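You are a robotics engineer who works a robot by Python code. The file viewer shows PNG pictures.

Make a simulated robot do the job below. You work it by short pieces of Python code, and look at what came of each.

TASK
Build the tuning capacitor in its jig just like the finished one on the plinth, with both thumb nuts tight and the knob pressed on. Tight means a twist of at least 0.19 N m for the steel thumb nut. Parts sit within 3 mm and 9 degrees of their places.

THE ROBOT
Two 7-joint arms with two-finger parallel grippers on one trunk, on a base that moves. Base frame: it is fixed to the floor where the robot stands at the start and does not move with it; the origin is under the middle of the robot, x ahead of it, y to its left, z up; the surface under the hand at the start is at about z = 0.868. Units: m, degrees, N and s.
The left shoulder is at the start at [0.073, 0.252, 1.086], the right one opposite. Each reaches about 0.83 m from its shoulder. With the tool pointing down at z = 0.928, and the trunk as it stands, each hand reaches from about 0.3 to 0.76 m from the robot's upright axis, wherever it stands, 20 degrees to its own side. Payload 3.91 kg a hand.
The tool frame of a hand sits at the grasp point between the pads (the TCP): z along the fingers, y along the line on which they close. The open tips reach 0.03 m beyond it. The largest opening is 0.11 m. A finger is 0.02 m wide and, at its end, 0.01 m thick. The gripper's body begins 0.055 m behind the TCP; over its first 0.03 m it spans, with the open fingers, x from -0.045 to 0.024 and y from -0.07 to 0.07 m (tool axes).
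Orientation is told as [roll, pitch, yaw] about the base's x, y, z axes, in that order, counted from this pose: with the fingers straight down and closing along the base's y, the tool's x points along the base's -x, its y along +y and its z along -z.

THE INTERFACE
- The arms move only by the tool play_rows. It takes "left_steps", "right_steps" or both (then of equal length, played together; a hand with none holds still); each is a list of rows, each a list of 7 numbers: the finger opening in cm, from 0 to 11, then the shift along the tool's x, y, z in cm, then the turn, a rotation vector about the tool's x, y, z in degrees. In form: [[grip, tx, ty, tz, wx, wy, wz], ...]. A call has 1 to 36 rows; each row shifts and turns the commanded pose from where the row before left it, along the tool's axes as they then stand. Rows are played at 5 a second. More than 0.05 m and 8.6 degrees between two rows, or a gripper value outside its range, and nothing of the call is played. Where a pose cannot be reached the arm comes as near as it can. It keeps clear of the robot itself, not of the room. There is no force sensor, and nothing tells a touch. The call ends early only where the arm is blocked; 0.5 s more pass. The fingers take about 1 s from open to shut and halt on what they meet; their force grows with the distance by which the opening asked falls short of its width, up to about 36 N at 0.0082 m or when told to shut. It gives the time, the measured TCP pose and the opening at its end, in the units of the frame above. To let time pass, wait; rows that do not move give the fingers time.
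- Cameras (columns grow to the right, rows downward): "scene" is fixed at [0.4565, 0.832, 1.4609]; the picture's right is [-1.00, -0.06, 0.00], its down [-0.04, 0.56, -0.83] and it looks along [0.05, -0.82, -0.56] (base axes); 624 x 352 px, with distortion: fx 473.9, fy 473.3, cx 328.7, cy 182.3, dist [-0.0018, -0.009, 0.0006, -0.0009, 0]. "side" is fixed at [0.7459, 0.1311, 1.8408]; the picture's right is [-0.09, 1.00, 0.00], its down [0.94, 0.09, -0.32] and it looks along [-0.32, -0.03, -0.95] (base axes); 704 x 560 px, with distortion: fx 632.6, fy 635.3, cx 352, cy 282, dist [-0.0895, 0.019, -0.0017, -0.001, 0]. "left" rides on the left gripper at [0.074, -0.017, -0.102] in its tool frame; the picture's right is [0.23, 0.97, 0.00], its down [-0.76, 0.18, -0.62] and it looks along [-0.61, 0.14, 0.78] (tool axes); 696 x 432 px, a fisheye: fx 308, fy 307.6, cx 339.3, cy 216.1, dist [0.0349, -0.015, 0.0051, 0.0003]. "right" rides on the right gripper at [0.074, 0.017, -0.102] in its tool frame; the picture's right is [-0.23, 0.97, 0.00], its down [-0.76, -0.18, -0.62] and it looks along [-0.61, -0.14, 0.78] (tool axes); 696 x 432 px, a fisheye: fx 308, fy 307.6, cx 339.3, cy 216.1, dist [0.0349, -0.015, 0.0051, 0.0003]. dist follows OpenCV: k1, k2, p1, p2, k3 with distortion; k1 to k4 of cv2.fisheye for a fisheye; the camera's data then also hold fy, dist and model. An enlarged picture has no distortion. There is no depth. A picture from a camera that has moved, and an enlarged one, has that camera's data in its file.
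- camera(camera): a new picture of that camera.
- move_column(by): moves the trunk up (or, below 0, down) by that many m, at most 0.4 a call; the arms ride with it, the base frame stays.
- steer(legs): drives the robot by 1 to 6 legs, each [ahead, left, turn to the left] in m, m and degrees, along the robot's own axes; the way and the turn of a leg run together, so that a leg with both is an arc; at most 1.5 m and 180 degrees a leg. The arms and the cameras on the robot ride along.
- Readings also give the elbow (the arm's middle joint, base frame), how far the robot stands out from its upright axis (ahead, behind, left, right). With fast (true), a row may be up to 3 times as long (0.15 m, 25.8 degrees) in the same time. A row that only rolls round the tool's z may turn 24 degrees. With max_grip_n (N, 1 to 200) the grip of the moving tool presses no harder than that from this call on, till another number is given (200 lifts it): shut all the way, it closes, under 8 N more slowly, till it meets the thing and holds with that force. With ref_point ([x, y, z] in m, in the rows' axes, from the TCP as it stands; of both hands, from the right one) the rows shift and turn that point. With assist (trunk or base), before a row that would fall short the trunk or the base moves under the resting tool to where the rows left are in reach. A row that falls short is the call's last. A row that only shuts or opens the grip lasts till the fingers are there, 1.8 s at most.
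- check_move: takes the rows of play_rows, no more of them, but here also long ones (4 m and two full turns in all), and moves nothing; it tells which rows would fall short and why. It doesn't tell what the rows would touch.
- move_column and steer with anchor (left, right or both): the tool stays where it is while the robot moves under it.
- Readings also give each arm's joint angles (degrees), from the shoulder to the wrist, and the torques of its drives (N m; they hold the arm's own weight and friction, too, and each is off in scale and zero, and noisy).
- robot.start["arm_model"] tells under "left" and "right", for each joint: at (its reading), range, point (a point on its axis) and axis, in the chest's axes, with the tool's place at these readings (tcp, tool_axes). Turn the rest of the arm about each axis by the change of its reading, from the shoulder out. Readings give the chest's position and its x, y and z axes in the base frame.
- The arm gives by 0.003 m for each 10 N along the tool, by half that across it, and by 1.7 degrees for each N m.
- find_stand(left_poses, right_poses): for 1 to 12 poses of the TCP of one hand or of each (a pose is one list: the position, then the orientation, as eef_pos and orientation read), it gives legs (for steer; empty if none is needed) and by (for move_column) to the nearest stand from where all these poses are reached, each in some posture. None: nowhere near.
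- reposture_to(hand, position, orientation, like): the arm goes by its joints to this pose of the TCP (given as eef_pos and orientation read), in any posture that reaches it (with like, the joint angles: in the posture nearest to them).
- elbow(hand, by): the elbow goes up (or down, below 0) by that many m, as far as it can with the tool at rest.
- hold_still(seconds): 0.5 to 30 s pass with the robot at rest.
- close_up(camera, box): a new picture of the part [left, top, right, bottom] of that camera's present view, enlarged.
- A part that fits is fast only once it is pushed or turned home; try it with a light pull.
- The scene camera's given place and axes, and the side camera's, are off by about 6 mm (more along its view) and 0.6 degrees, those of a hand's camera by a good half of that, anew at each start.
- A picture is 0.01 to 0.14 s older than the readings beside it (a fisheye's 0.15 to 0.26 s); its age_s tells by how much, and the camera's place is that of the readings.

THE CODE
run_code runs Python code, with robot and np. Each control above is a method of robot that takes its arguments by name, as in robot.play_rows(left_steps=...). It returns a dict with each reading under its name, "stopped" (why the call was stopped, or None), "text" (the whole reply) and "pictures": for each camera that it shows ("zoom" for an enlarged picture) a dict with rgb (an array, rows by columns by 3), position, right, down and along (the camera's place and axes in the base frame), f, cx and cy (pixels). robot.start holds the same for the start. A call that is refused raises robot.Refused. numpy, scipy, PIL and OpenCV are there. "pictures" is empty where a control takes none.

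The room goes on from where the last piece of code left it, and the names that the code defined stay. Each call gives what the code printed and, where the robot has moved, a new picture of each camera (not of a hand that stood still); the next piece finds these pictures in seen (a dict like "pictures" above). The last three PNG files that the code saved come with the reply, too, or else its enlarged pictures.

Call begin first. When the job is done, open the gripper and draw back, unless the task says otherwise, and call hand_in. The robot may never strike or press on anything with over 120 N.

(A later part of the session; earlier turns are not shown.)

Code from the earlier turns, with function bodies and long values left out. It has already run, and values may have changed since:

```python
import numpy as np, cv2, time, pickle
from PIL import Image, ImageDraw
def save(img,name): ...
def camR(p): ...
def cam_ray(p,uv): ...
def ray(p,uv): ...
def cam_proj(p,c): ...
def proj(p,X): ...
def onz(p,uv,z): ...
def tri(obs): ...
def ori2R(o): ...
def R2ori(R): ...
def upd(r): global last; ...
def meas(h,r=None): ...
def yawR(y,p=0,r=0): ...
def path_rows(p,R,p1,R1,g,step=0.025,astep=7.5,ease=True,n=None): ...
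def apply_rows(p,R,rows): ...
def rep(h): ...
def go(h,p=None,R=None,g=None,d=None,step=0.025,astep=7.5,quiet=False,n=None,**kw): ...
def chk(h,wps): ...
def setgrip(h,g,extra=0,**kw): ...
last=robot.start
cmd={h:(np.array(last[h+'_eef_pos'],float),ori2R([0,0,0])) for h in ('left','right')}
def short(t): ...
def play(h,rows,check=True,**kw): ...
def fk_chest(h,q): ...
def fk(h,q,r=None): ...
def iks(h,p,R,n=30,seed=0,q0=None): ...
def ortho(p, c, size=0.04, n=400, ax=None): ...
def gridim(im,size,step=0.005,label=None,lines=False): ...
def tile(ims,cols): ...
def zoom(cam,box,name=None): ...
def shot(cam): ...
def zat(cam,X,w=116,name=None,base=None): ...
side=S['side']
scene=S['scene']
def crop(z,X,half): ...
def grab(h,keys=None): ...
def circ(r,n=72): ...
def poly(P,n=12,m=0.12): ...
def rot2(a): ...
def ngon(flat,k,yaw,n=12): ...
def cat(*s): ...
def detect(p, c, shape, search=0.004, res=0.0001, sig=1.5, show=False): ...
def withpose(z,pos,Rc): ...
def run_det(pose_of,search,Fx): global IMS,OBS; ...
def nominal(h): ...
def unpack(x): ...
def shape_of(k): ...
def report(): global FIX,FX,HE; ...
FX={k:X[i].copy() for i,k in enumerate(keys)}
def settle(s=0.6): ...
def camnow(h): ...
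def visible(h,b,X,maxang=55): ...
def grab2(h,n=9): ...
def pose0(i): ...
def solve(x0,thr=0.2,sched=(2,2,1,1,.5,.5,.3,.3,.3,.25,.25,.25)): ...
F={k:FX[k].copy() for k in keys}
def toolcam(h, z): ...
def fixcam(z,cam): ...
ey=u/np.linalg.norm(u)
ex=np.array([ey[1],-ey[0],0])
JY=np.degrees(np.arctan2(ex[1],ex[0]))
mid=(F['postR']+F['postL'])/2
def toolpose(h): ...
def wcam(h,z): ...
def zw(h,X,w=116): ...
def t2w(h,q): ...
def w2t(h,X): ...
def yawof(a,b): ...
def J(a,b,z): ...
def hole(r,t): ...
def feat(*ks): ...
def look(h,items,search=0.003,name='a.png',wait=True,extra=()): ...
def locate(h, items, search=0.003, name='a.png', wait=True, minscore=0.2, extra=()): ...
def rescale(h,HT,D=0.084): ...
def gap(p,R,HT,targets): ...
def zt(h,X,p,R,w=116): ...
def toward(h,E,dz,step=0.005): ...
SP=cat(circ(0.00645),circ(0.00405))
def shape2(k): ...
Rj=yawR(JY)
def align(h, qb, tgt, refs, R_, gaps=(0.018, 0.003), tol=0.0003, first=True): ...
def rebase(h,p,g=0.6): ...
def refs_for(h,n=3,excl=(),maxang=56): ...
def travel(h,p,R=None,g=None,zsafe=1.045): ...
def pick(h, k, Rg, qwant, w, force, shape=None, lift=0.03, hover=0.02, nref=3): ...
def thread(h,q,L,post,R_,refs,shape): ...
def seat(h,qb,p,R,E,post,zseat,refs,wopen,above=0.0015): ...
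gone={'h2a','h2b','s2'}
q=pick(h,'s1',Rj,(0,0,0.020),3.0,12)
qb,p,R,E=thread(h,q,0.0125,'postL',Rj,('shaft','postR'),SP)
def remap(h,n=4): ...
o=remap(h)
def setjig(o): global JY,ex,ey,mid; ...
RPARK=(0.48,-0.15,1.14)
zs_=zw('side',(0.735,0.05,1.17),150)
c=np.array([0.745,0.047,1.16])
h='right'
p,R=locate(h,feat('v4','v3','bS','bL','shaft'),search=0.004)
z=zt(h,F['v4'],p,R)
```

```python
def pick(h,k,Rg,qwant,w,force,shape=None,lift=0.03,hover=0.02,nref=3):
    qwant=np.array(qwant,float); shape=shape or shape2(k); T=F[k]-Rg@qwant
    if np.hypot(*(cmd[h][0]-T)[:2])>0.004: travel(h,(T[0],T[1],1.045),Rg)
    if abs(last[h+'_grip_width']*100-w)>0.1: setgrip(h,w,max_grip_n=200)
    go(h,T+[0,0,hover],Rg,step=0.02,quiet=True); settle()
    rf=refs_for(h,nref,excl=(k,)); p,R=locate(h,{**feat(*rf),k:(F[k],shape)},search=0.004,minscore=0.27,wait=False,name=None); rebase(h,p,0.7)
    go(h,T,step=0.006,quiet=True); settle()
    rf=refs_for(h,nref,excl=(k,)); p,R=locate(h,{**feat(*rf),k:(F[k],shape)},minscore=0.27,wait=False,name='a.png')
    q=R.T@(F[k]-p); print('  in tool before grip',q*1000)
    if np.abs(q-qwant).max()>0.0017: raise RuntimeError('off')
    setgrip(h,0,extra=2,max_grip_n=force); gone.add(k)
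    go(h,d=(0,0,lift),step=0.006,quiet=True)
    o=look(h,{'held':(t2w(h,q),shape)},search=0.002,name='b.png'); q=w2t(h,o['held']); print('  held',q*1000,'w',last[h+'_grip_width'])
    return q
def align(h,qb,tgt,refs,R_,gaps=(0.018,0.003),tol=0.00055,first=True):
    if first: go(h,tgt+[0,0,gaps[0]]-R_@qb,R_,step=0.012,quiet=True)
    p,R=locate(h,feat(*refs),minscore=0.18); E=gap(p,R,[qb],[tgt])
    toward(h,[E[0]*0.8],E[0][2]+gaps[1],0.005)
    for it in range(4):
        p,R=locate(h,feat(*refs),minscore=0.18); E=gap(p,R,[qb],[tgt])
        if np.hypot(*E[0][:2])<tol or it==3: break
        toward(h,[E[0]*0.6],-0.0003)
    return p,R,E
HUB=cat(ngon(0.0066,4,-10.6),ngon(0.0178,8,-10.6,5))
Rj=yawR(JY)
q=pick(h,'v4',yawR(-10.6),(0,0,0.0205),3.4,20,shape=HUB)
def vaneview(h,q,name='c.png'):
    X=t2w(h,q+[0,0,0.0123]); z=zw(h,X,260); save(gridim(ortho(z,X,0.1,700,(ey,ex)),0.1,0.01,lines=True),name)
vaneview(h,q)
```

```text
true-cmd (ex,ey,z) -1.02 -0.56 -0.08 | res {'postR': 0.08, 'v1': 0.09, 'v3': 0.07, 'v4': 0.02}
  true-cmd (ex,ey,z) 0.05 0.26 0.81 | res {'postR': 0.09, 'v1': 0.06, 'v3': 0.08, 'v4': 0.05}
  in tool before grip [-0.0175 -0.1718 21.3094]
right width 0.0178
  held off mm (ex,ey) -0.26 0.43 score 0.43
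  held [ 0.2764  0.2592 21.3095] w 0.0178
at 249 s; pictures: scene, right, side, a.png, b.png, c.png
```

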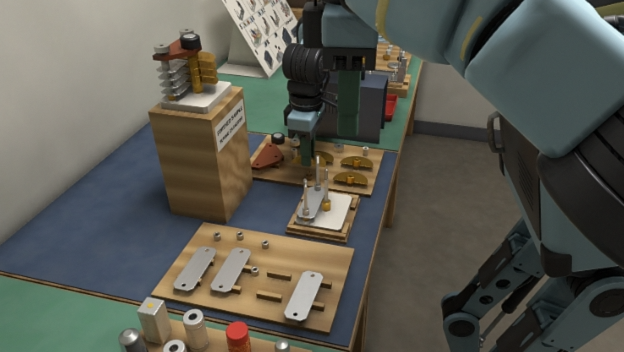

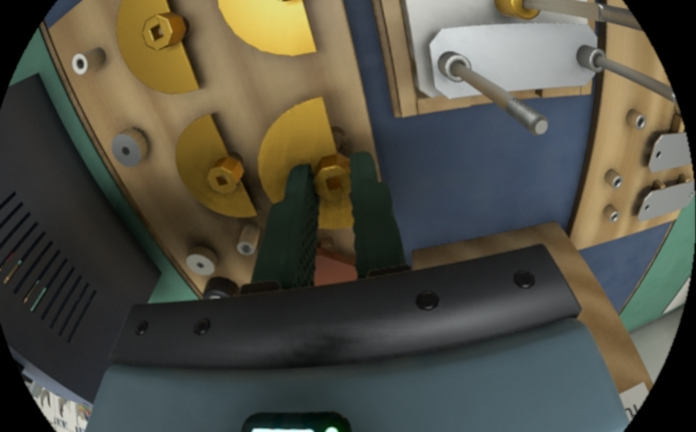

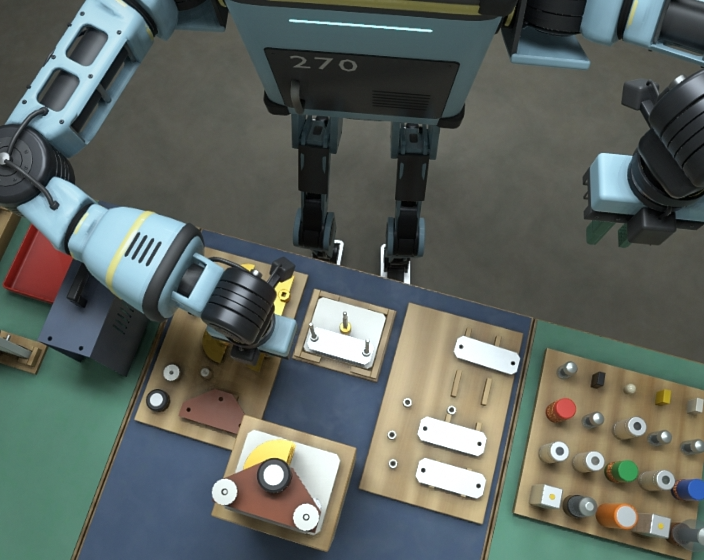

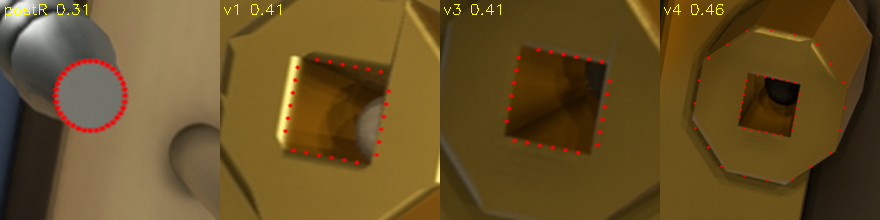

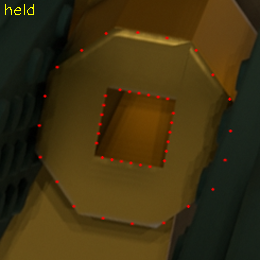

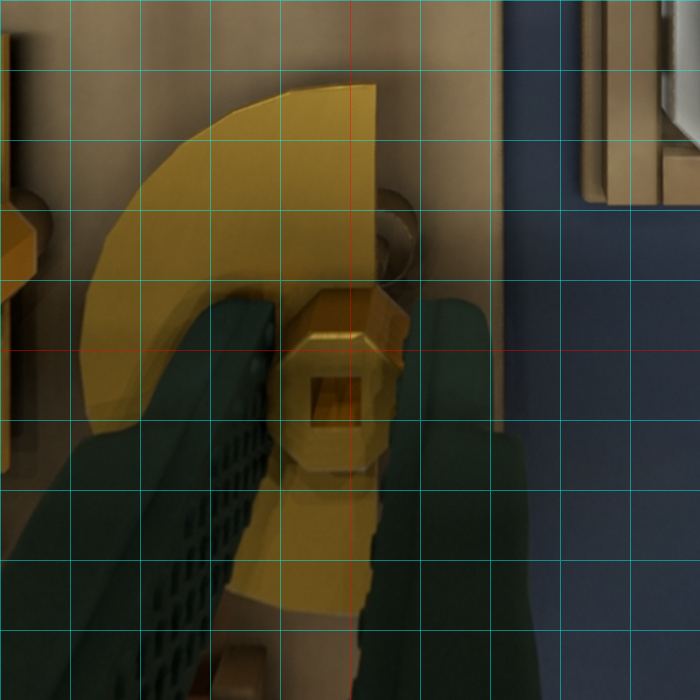

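```python
Rj=yawR(JY); L=0.014; qb=q+[0,0,L]; F['shaftTop']=F['shaft']+[0,0,0.0012]
travel(h,F['shaftTop']+[0,0,0.035]-Rj@qb,Rj)
go(h,F['shaftTop']+[0,0,0.018]-Rj@qb,Rj,step=0.01)
p,R=locate(h,feat('postR','postL','v2','s3'),minscore=0.2); E=gap(p,R,[qb],[F['shaftTop']])
save(zw(h,t2w(h,q),300)['rgb'],'c.png')
```

```text
right pos [0.5007 0.0945 1.0292] ori [ -0.2   0.2 -10.7] err mm [ 0.2  0.1 -0.6] w 0.0178 t 253.9
  true-cmd (ex,ey,z) 0.44 0.58 -0.39 | res {'postL': 0.09, 'v2': 0.06, 's3': 0.08}
  target-part (ex,ey,z): [array([ -0.31,  -0.4 , -17.61])]
at 254 s; pictures: scene, right, side, a.png, c.png
```

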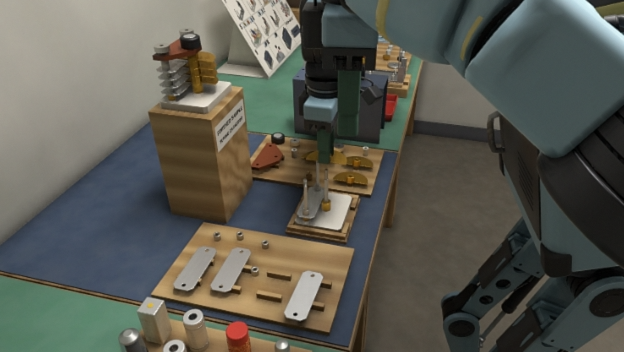

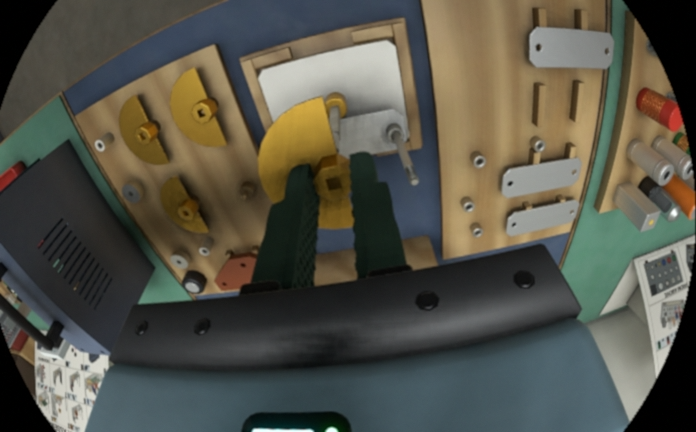

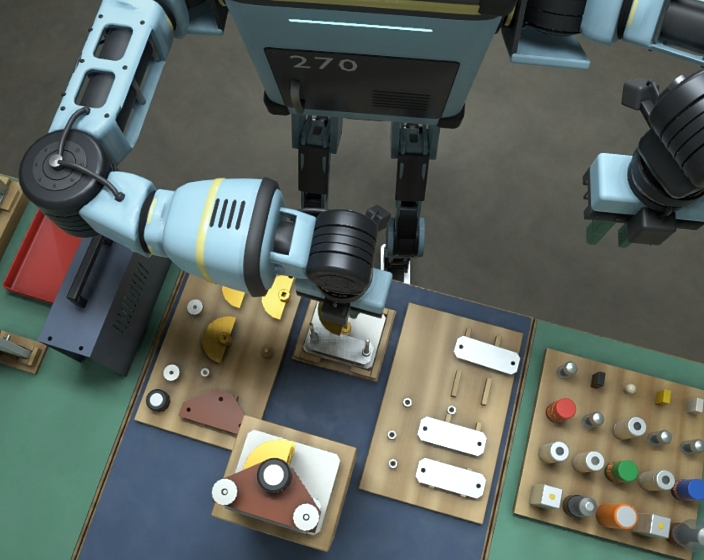

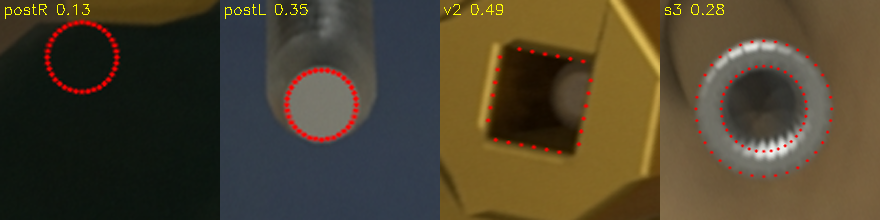

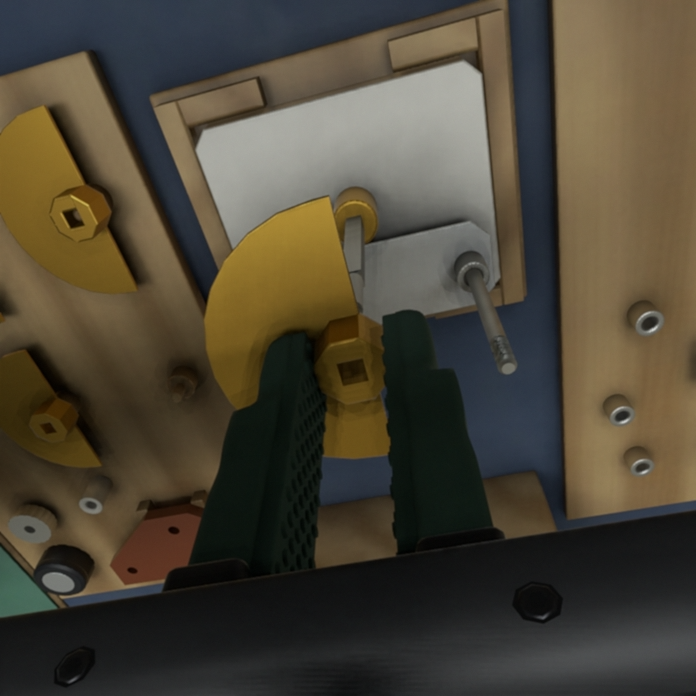

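```python
refs=('postL','v2')
p,R,E=align(h,qb,F['shaftTop'],refs,Rj,first=False)
toward(h,[E[0]*0.5],-0.0145,0.002)
p,R=locate(h,feat(*refs),minscore=0.18); E=gap(p,R,[qb],[F['shaftTop']])
o=look(h,{'held':(t2w(h,q),HUB)},search=0.002,name='b.png',wait=False); print('  w',last[h+'_grip_width'])
save(zw(h,t2w(h,q),200)['rgb'],'c.png')
```

```text
true-cmd (ex,ey,z) 0.17 0.31 -0.05 | res {'postL': 0.03, 'v2': 0.06}
  target-part (ex,ey,z): [array([ -0.06,  -0.23, -17.95])]
  true-cmd (ex,ey,z) 0.06 0.40 0.09 | res {'postL': 0.02, 'v2': 0.03}
  target-part (ex,ey,z): [array([ 0.06, -0.09, -3.14])]
  true-cmd (ex,ey,z) 0.36 0.68 -0.04 | res {'postL': 0.02, 'v2': 0.01}
  target-part (ex,ey,z): [array([-0.22, -0.33, 11.49])]
  held off mm (ex,ey) -0.00 -0.00 score 0.42
  w 0.0178
at 260 s; pictures: scene, right, side, a.png, b.png, c.png
```

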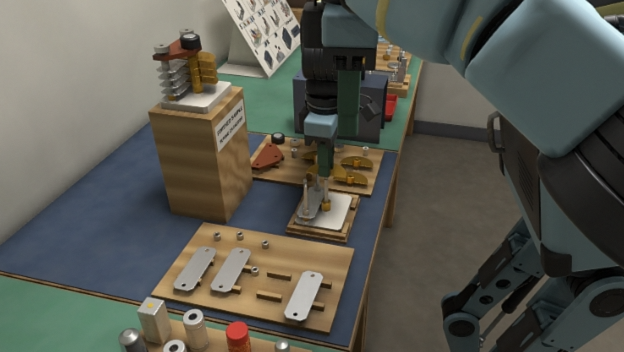

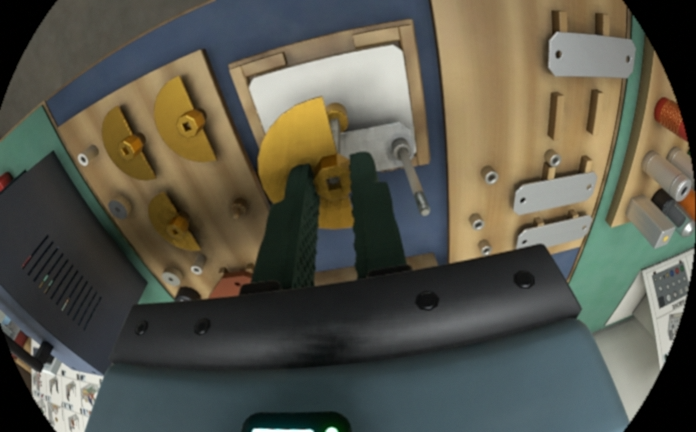

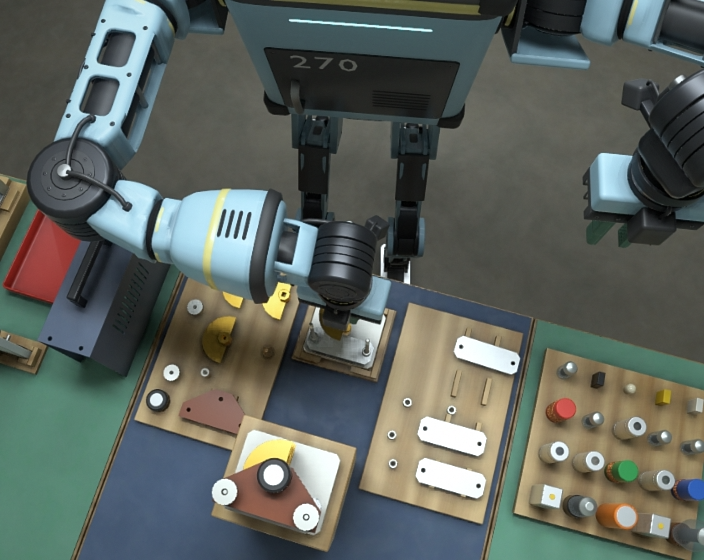

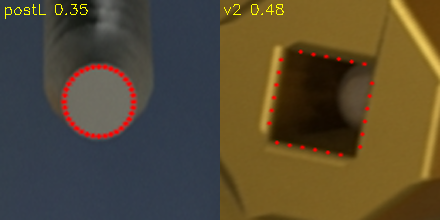

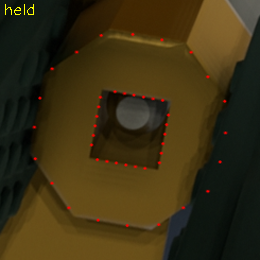

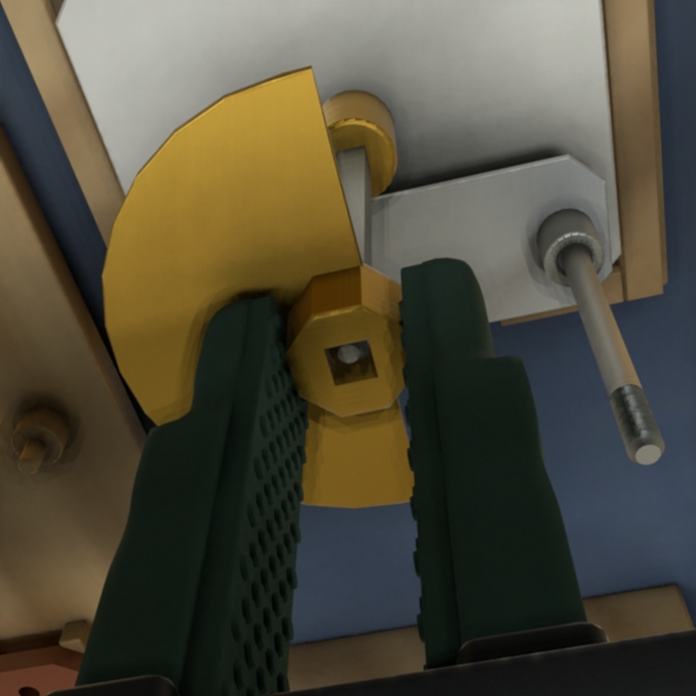

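```python
toward(h,[E[0]*0.7],-0.016,0.002)
p,R=locate(h,feat('postL','shaft','v2'),minscore=0.18); E=gap(p,R,[qb],[F['shaftTop']])
o=look(h,{'held':(t2w(h,q),HUB)},search=0.002,name='b.png',wait=False); print('  w',last[h+'_grip_width'])
save(zw(h,t2w(h,q),200)['rgb'],'c.png')
```

```text
true-cmd (ex,ey,z) 0.56 0.91 -0.71 | res {'postL': 0.16, 'shaft': 0.19, 'v2': 0.13}
  target-part (ex,ey,z): [array([-0.25, -0.28, 28.16])]
  held off mm (ex,ey) -0.02 0.00 score 0.28
  w 0.0178
at 263 s; pictures: scene, right, side, a.png, b.png, c.png
```

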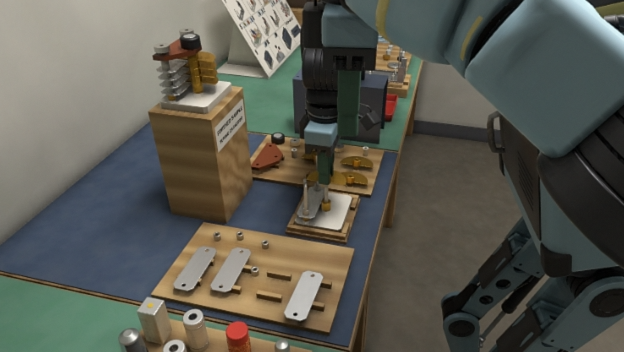

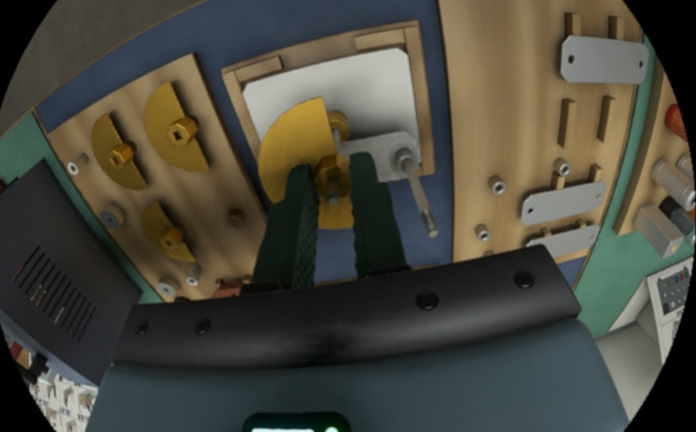

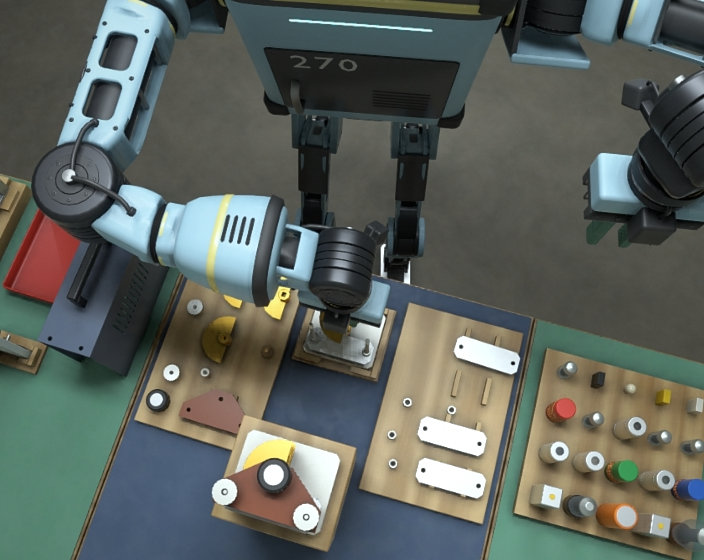

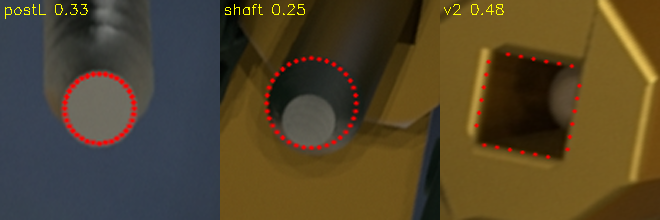

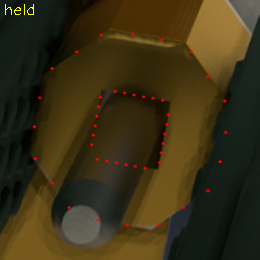

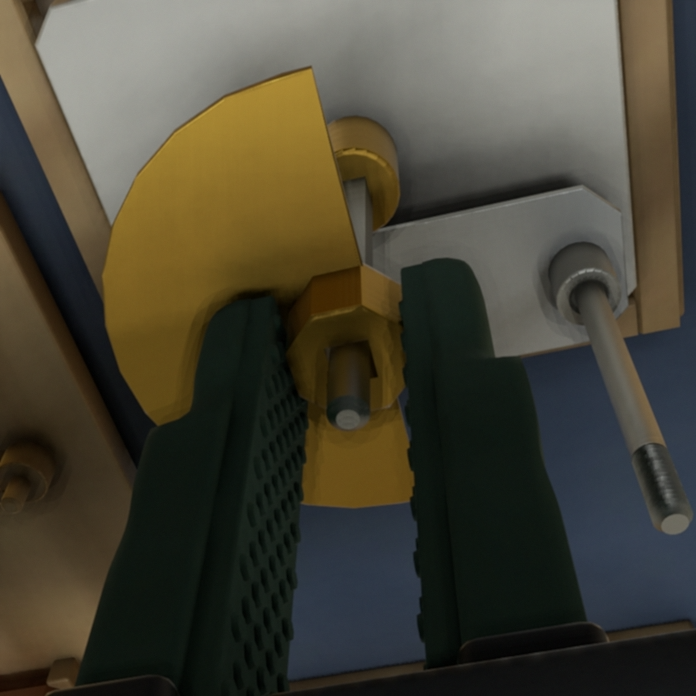

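```python
def seat(h,qb,p,R,E,tgt,zseat,refs,wopen,above=0.0012):
    zb=(p+R@qb)[2]
    if zb-zseat>0.03:
        toward(h,[E[0]*0.5],-(zb-zseat)/2,0.005)
        p,R=locate(h,feat(*refs),minscore=0.18,name=None); E=gap(p,R,[qb],[F[tgt]]); zb=(p+R@qb)[2]
    toward(h,[E[0]*0.5],zseat+above-zb,0.004); settle(0.5); rep(h)
    save(zw(h,t2w(h,qb),200)['rgb'],'b.png')
    setgrip(h,wopen,extra=1)
    go(h,(cmd[h][0][0],cmd[h][0][1],1.045),step=0.015,quiet=True)
    p,R=locate(h,feat('shaft','postR','postL'),search=0.004); rebase(h,p)
    save(gridim(ortho(zt(h,J(-0.015,0,zseat),p,R,240),J(-0.02,0,zseat+0.0015),0.13,650,(ey,ex)),0.13,0.01),'c.png')
    return p,R
p,R=seat(h,qb,p,R,E,'shaftTop',0.902,('postL','v2'),3.0)
```

```text
true-cmd (ex,ey,z) 0.58 1.32 -0.08 | res {'v2': 0.04}
  target-part (ex,ey,z): [array([-0.17, -0.59, 50.69])]
right pos [0.5021 0.0942 0.9372] ori [ -0.2   0.2 -10.8] err mm [ 2.1  0.6 -1.4] w 0.0178 t 267.5
right width 0.0298
  true-cmd (ex,ey,z) 0.59 1.42 -0.45 | res {'shaft': 0.1, 'postL': 0.07}
at 271 s; pictures: scene, right, side, b.png, a.png, c.png
```

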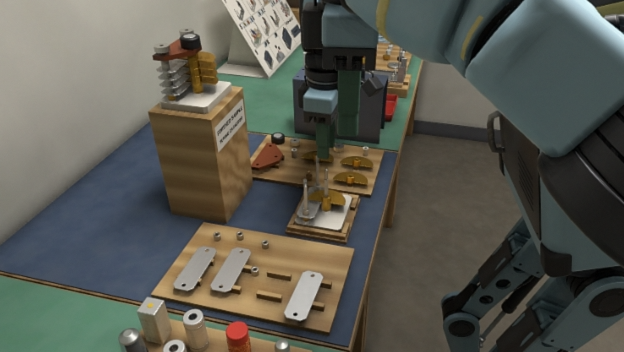

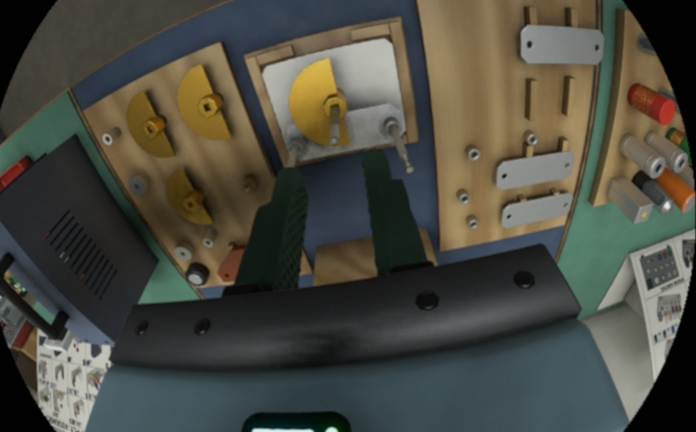

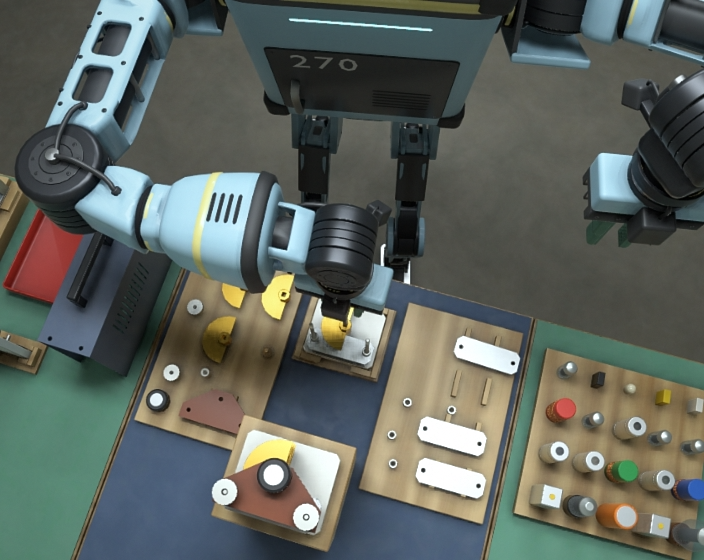

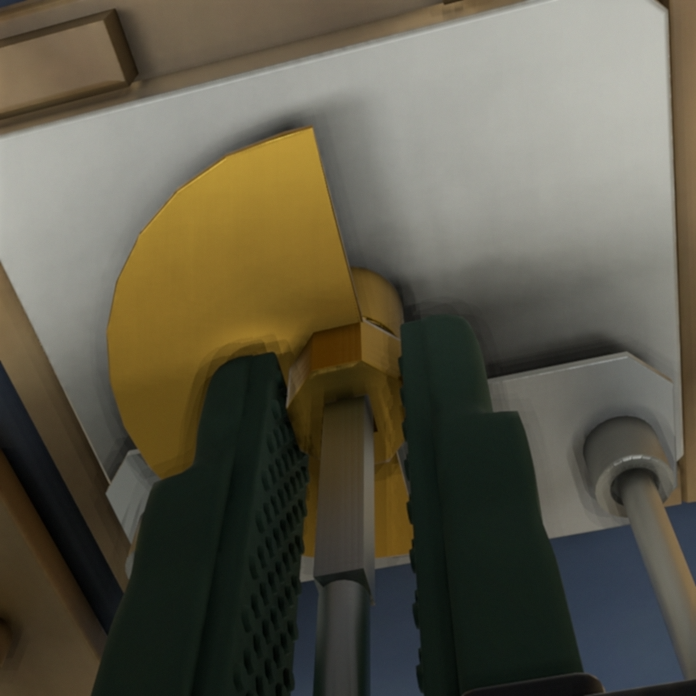

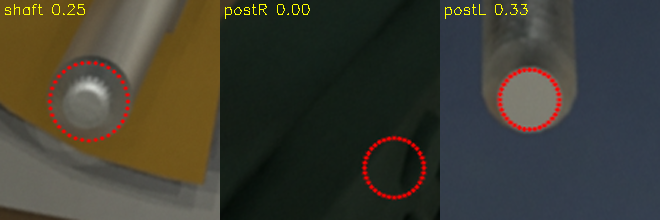

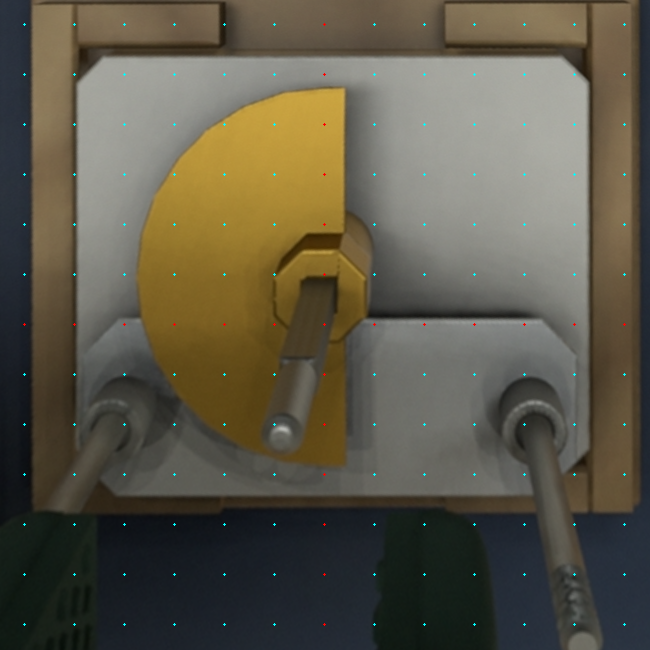

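```python
lib10 = r'''
def pick_plate(h,ka,kb,sh,ztool=0.0250,force=15,w=11):
    c=(F[ka]+F[kb])/2; Rg=yawR(yawof(F[ka],F[kb])); T=c+[0,0,ztool]
    travel(h,(T[0],T[1],1.045),Rg)
    if abs(last[h+'_grip_width']*100-w)>0.1: setgrip(h,w,max_grip_n=200)
    go(h,T+[0,0,0.018],step=0.02,quiet=True)
    it={ka:(F[ka],sh),kb:(F[kb],sh)}
    p,R=locate(h,it,search=0.004,name=None); rebase(h,p,0.7)
    go(h,T,step=0.005,quiet=True)
    p,R=locate(h,it); HT=[R.T@(F[k]-p) for k in (ka,kb)]; print('  in tool before grip',[q*1000 for q in HT])
    if abs(HT[0][2]-ztool)>0.002 or abs(HT[0][1]+HT[1][1])>0.004: raise RuntimeError('off')
    setgrip(h,0,extra=2,max_grip_n=force); gone.update((ka,kb))
    go(h,d=(0,0,0.03),step=0.008,quiet=True)
    o=look(h,{k:(t2w(h,q),sh) for k,q in zip('ab',HT)},name='b.png'); HT=rescale(h,[w2t(h,v) for v in o.values()]); print('  held',[v*1000 for v in HT],last[h+'_grip_width'])
    return HT
def thread_plate(h,HT,t=0.0015,refs=('shaft',)):
    hc=(HT[0]+HT[1])/2; dyaw=np.degrees(np.arctan2(HT[1][0]-HT[0][0],HT[1][1]-HT[0][1])); R_=yawR(JY-dyaw)
    travel(h,J(0,0,1.035)-R_@hc,R_); settle()
    setjig(remap(h))
    R_=yawR(JY-dyaw); TG=[F['postR'],F['postL']]; HB=[q+[0,0,t] for q in HT]
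    go(h,J(0,0,0.9765+0.016)-R_@(hc+[0,0,t]),R_,step=0.012,quiet=True)
    p,R=locate(h,feat(*refs),minscore=0.18); E=gap(p,R,HB,TG)
    toward(h,np.array(E)*0.8,np.mean(E,0)[2]+0.003)
    for it in range(4):
        p,R=locate(h,feat(*refs),minscore=0.18); E=gap(p,R,HB,TG)
        if np.hypot(*np.mean(E,0)[:2])<0.00045 or it==3: break
        toward(h,np.array(E)*0.6,-0.0003)
    toward(h,np.array(E)*0.5,-0.0075-t,0.002)
    p,R=locate(h,feat('shaft','postR','postL'),minscore=0.18); E=gap(p,R,HB,TG)
    save(zw(h,J(0,0,0.975),260)['rgb'],'c.png')
    return HB,p,R,E
def seat_plate(h,HB,p,R,E,zseat,above=0.0012):
    hb=(HB[0]+HB[1])/2; TG=[F['postR'],F['postL']]; zb=(p+R@hb)[2]
    if zb-zseat>0.03:
        toward(h,np.array(E)*0.6,-(zb-zseat)/2,0.005)
        p,R=locate(h,feat('shaft','postR','postL'),minscore=0.18,name=None); E=gap(p,R,HB,TG); zb=(p+R@hb)[2]
    toward(h,np.array(E)*0.5,zseat+above-zb,0.004); settle(0.5); rep(h)
    save(zw(h,t2w(h,hb),300)['rgb'],'b.png')
    setgrip(h,11,extra=1)
    go(h,(cmd[h][0][0],cmd[h][0][1],1.045),step=0.015,quiet=True)
    p,R=locate(h,feat('shaft','postR','postL'),search=0.004); rebase(h,p)
    save(gridim(ortho(zt(h,J(-0.015,0,zseat),p,R,240),J(-0.02,0,zseat+0.0015),0.13,650,(ey,ex)),0.13,0.01),'c.png')
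    return p,R
'''
open('/workdir/lib10.py','w').write(lib10); exec(lib10)
go('right',RPARK,yawR(-10))
h='left'; go(h,(0.52,0.32,1.08),yawR(-10))
HT=pick_plate(h,'h1a','h1b',shape2('h'))
HB,p,R,E=thread_plate(h,HT)
```

```text
right pos [ 0.4812 -0.1494  1.1382] ori [ 0.   0.1 -9.7] err mm [ 1.2  0.6 -1.8] w 0.0298 t 274.3
left pos [0.5209 0.3207 1.0801] ori [  0.1   0.  -10. ] err mm [0.9 0.7 0.1] w 0.0239 t 276.7
left width 0.1094
  true-cmd (ex,ey,z) 0.18 1.07 0.48 | res {'h1a': 0.03, 'h1b': 0.05}
  true-cmd (ex,ey,z) 0.18 0.65 -1.04 | res {'h1a': 0.04, 'h1b': 0.04}
  in tool before grip [array([  0.1348, -42.6246,  23.8905]), array([ 0.1796, 41.31  , 24.0273])]
left width 0.1016
  a off mm (ex,ey) -0.01 0.69 score 0.27
  b off mm (ex,ey) 0.17 0.78 score 0.51
  held [array([  0.2009, -41.9301,  23.839 ]), array([ 0.0674, 42.0697, 23.9757])] 0.1016
  true-cmd (ex,ey,z) -0.36 0.09 -0.65 | res {'v3': 0.06, 'n1': 0.08, 'n2': 0.04, 'h3b': 0.05}
   postR [0.13 0.22] 0.36
   postL [0.57 0.39] 0.25
   shaft [0.47 0.35] 0.31
  jig yaw -10.90376724817072
jig yaw -10.8742039093824
  true-cmd (ex,ey,z) 0.70 -0.00 0.32 | res {'shaft': 0.04}
  target-part (ex,ey,z): [array([ -0.81,   0.  , -16.39]), array([ -0.85,   0.  , -16.29])]
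  true-cmd (ex,ey,z) 0.33 0.03 -0.58 | res {'shaft': 0.06}
  target-part (ex,ey,z): [array([ 0.21, -0.03, -2.15]), array([ 0.18, -0.03, -2.04])]
  true-cmd (ex,ey,z) -0.01 0.40 0.01 | res {'shaft': 0.24, 'postR': 0.17, 'postL': 0.11}
  target-part (ex,ey,z): [array([ 0.49, -0.39,  6.26]), array([ 0.39, -0.39,  6.36])]
at 298 s; pictures: scene, right, left, side, b.png, a.png, c.png
```

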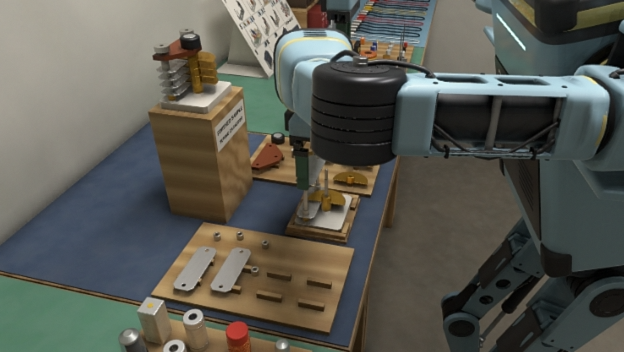

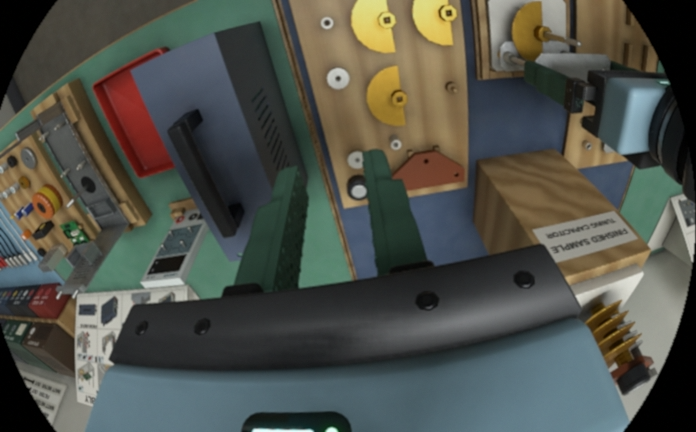

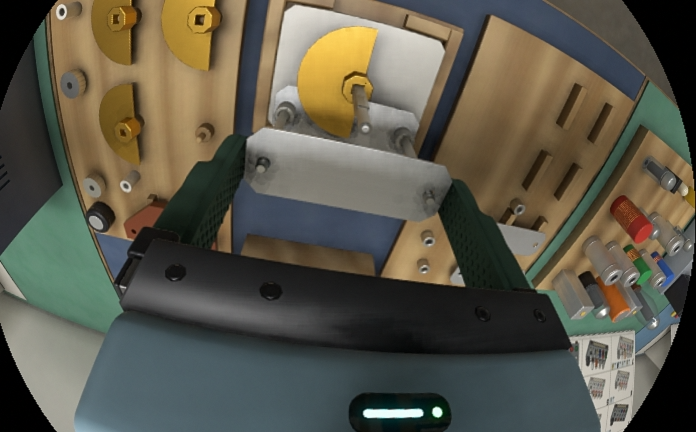

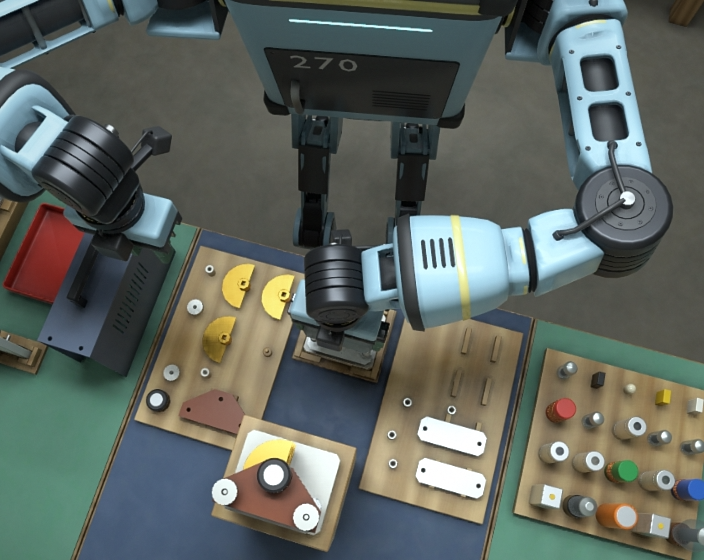

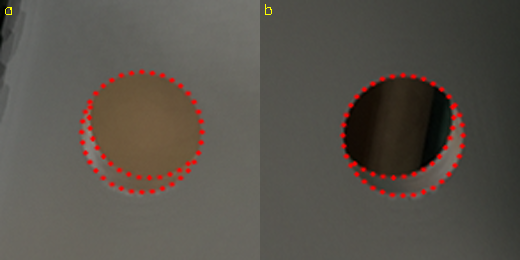

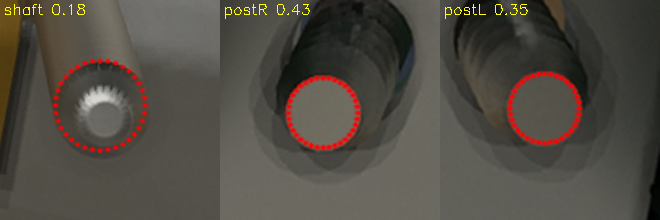

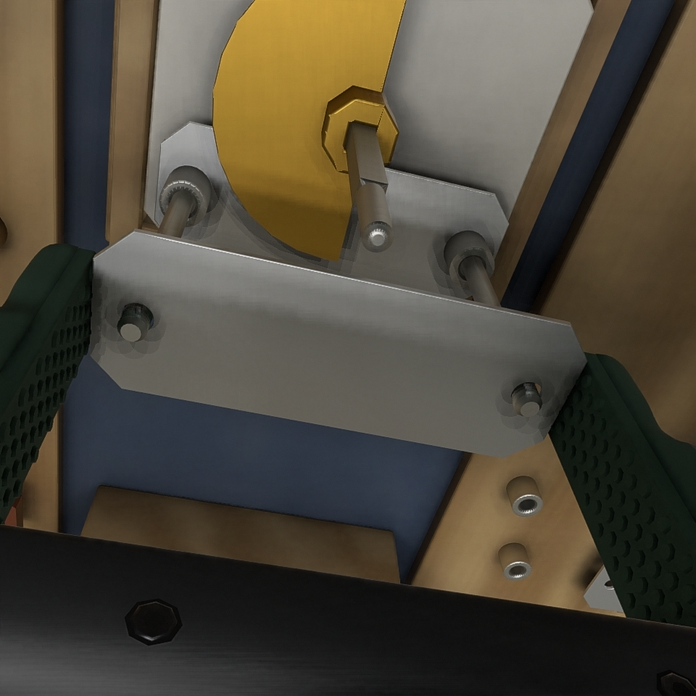

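```python
p,R=seat_plate(h,HB,p,R,E,0.909)
sideb=wcam('side',side); sceneb=wcam('scene',scene)
zpl=wcam('side',zoom('side',[200,410,360,555]))
Xp,e=tri([(zpl,(645,144)),(sceneb,(212.5,120))]); print(Xp,e)
for uv in [(645,144),(220,20),(92,404),(537,544)]: print(onz(zpl,uv,Xp[2]))
```

```text
true-cmd (ex,ey,z) 0.38 0.62 -0.20 | res {'shaft': 0.15, 'postR': 0.18, 'postL': 0.06}
  target-part (ex,ey,z): [array([-0.17, -0.39, 37.06]), array([-0.24, -0.39, 37.13])]
left pos [0.5289 0.0893 0.9362] ori [  0.   -0.3 -10.8] err mm [0.3 0.6 0.4] w 0.1016 t 303.8
left width 0.1102
  true-cmd (ex,ey,z) -0.13 1.42 -0.03 | res {'shaft': 0.14, 'postR': 0.01, 'postL': 0.14}
[0.6927 0.1286 1.0882] [0.0013 0.0013]
[0.694  0.1291 1.0882]
[ 0.6688 -0.008   1.0882]
[ 0.785  -0.0293  1.0882]
[0.8109 0.1079 1.0882]
at 308 s; pictures: scene, left, side, b.png, a.png, c.png
```

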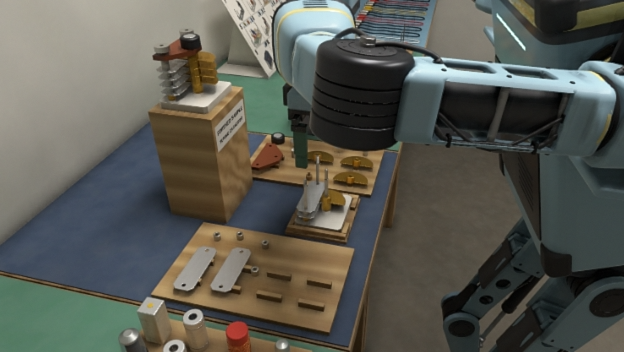

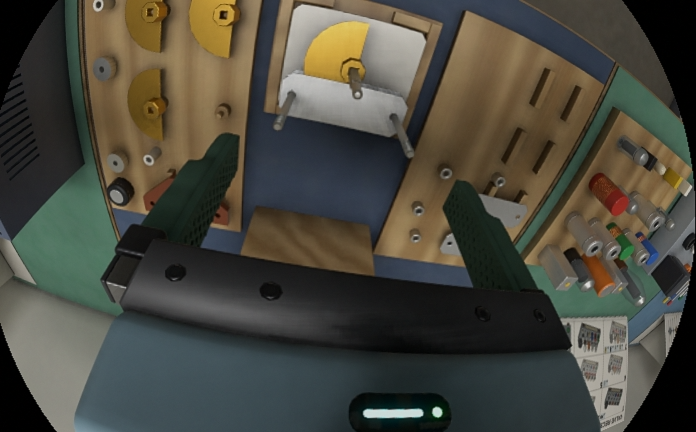

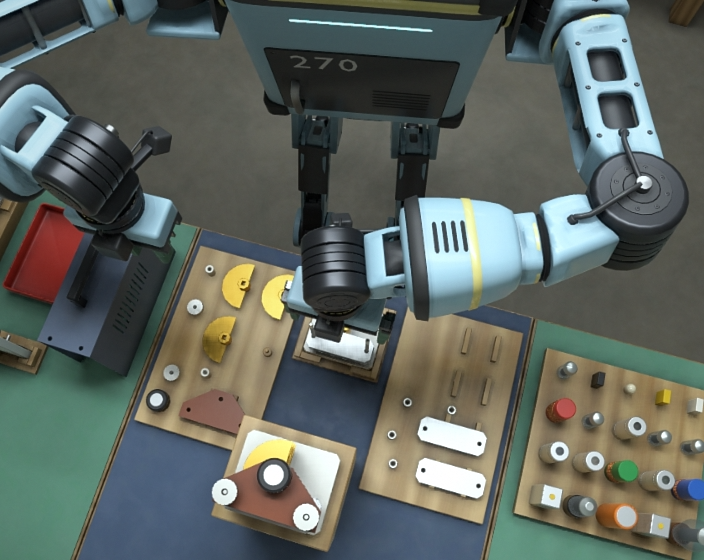

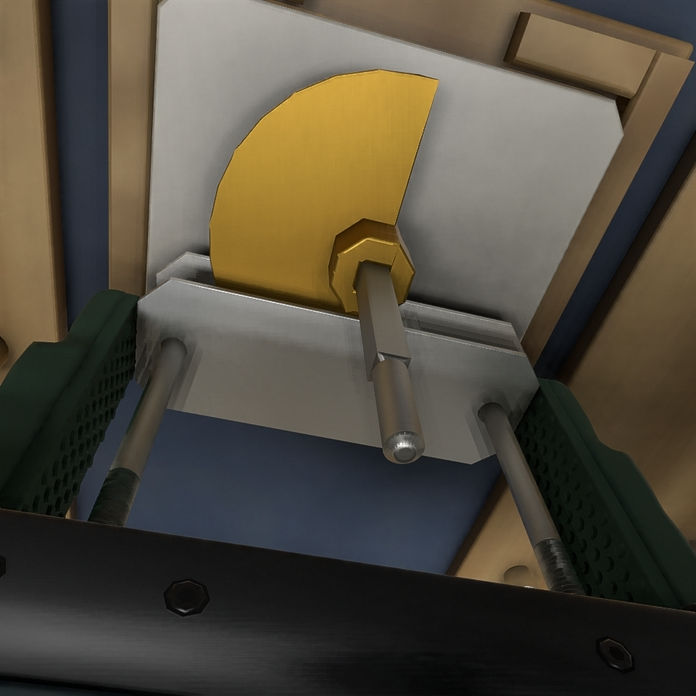

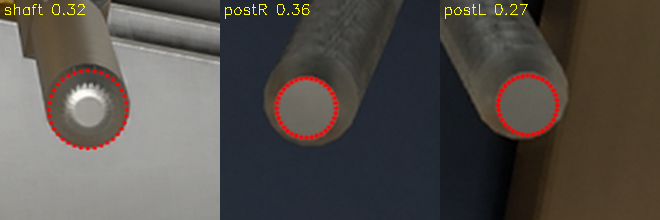

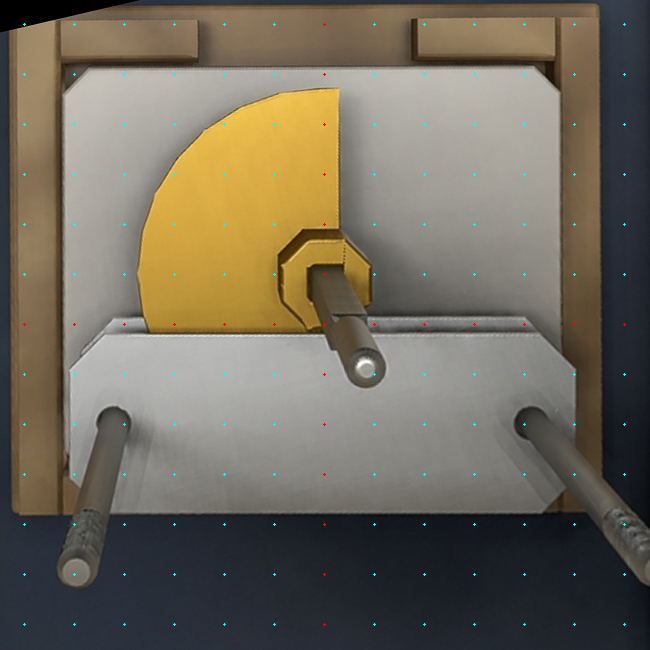

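```python
Rj=yawR(JY)
q=pick(h,'s3',Rj,(0,0,0.020),3.0,12)
qb,p,R,E=thread(h,q,0.0125,'postR',Rj,('shaft','postL'),SP)
```

```text
left width 0.0301
  true-cmd (ex,ey,z) 0.63 0.08 -1.40 | res {'h3b': 0.04, 's6': 0.18, 's3': 0.22}
  true-cmd (ex,ey,z) 0.39 -0.34 0.47 | res {'s6': 0.15, 's3': 0.14}
  in tool before grip [ 0.4964  0.3317 20.4686]
left width 0.0124
  held off mm (ex,ey) 0.18 -0.32 score 0.30
  held [ 0.3121  0.0107 20.4695] w 0.0124
  true-cmd (ex,ey,z) 1.17 -0.07 1.11 | res {'shaft': 0.11, 'postL': 0.17}
  target-part (ex,ey,z): [array([ -1.29,   0.06, -19.11])]
  true-cmd (ex,ey,z) 0.92 -0.11 0.74 | res {'shaft': 0.11, 'postL': 0.12}
  target-part (ex,ey,z): [array([-0.06,  0.07, -2.63])]
  true-cmd (ex,ey,z) 0.83 0.17 1.06 | res {'shaft': 0.12, 'postL': 0.13}
  target-part (ex,ey,z): [array([ 0.09, -0.29,  9.05])]
  held off mm (ex,ey) 0.00 -0.01 score 0.34
  w 0.0124
at 331 s; pictures: scene, left, side, a.png, b.png, c.png
```

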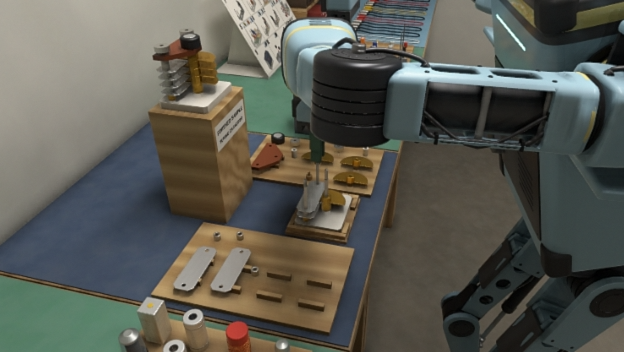

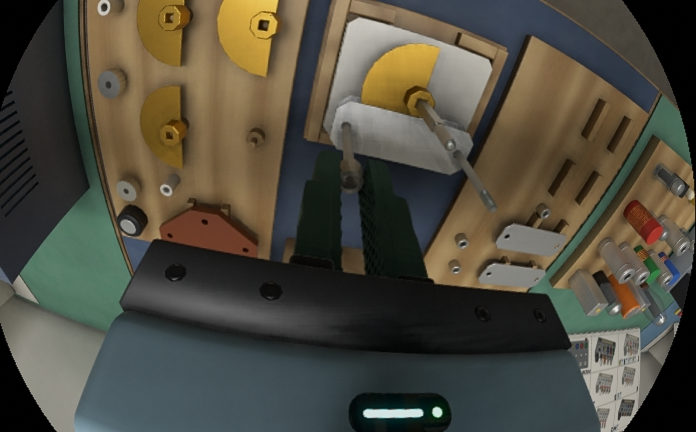

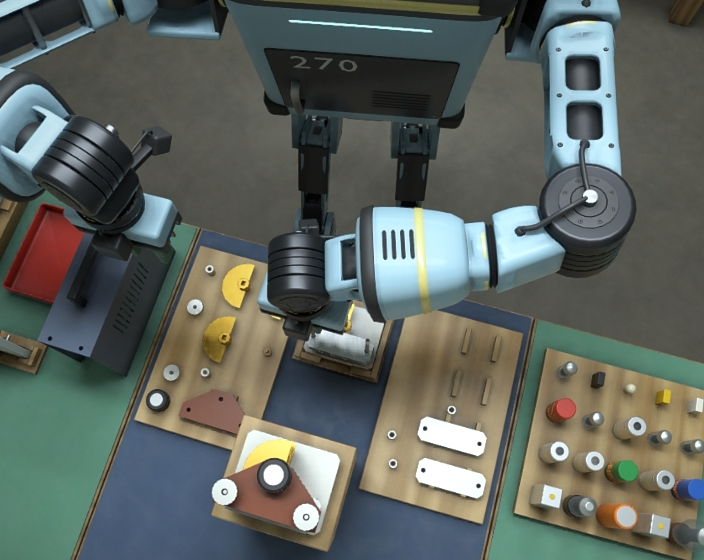

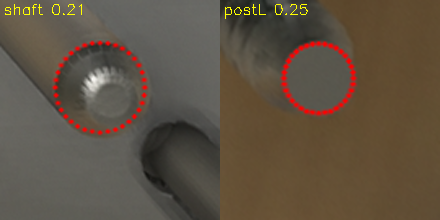

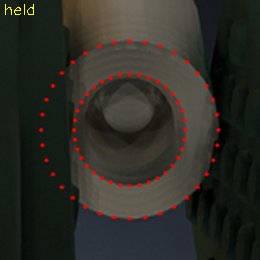

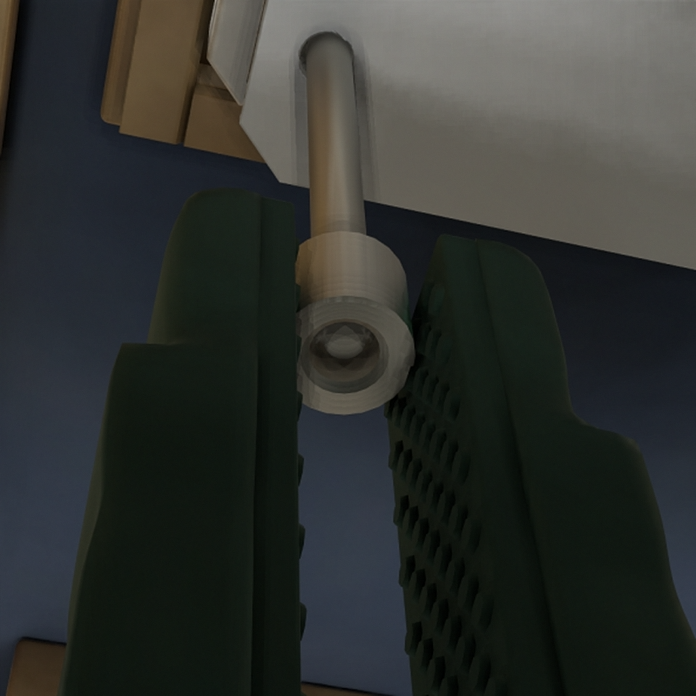

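```python
p,R=seat(h,qb,p,R,E,'postR',0.910,('shaft','postL','postR'),2.4)
save(np.array(Image.open('c.png')),'d.png')
q=pick(h,'s6',Rj,(-0.0045,0,0.020),3.0,12)
qb,p,R,E=thread(h,q,0.0125,'postL',Rj,('shaft','postR'),SP)
save(np.array(Image.open('d.png')),'d.png')
```

```text
true-cmd (ex,ey,z) 0.31 0.25 1.26 | res {'shaft': 0.21, 'postL': 0.16, 'postR': 0.06}
  target-part (ex,ey,z): [array([ 0.57, -0.21, 37.57])]
left pos [0.5199 0.0474 0.9442] ori [  0.   -0.2 -10.8] err mm [-0.7 -0.4  1.3] w 0.0124 t 336.4
left width 0.0243
  true-cmd (ex,ey,z) 0.13 -0.51 0.50 | res {'shaft': 0.11, 'postR': 0.12, 'postL': 0.06}
left width 0.0305
  true-cmd (ex,ey,z) -1.09 -0.54 0.30 | res {'s4': 0.04, 's6': 0.03}
  true-cmd (ex,ey,z) -0.17 0.22 0.36 | res {'s6': 0.01}
  in tool before grip [-4.6016 -0.2247 20.3748]
left width 0.0109
  held off mm (ex,ey) -0.19 0.58 score 0.17
  held [-4.4097  0.3517 20.3741] w 0.0109
  true-cmd (ex,ey,z) 1.36 0.74 1.20 | res {'shaft': 0.08, 'postR': 0.15}
  target-part (ex,ey,z): [array([ -1.48,  -0.74, -19.22])]
  true-cmd (ex,ey,z) 0.57 0.15 0.75 | res {'shaft': 0.15, 'postR': 0.21}
  target-part (ex,ey,z): [array([ 0.5 ,  0.45, -2.56])]
  true-cmd (ex,ey,z) 0.87 1.19 0.42 | res {'shaft': 0.13, 'postR': 0.16}
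  target-part (ex,ey,z): [array([-0.1 , -0.87, -1.92])]
  true-cmd (ex,ey,z) 1.04 0.71 0.93 | res {'shaft': 0.11, 'postR': 0.13}
  target-part (ex,ey,z): [array([-0.21,  0.13, -2.13])]
  true-cmd (ex,ey,z) 1.22 0.95 1.05 | res {'shaft': 0.07, 'postR': 0.15}
  target-part (ex,ey,z): [array([-0.19, -0.24,  9.75])]
  held off mm (ex,ey) -0.01 -0.02 score 0.26
  w 0.0109
at 366 s; pictures: scene, left, side, b.png, c.png, d.png
```

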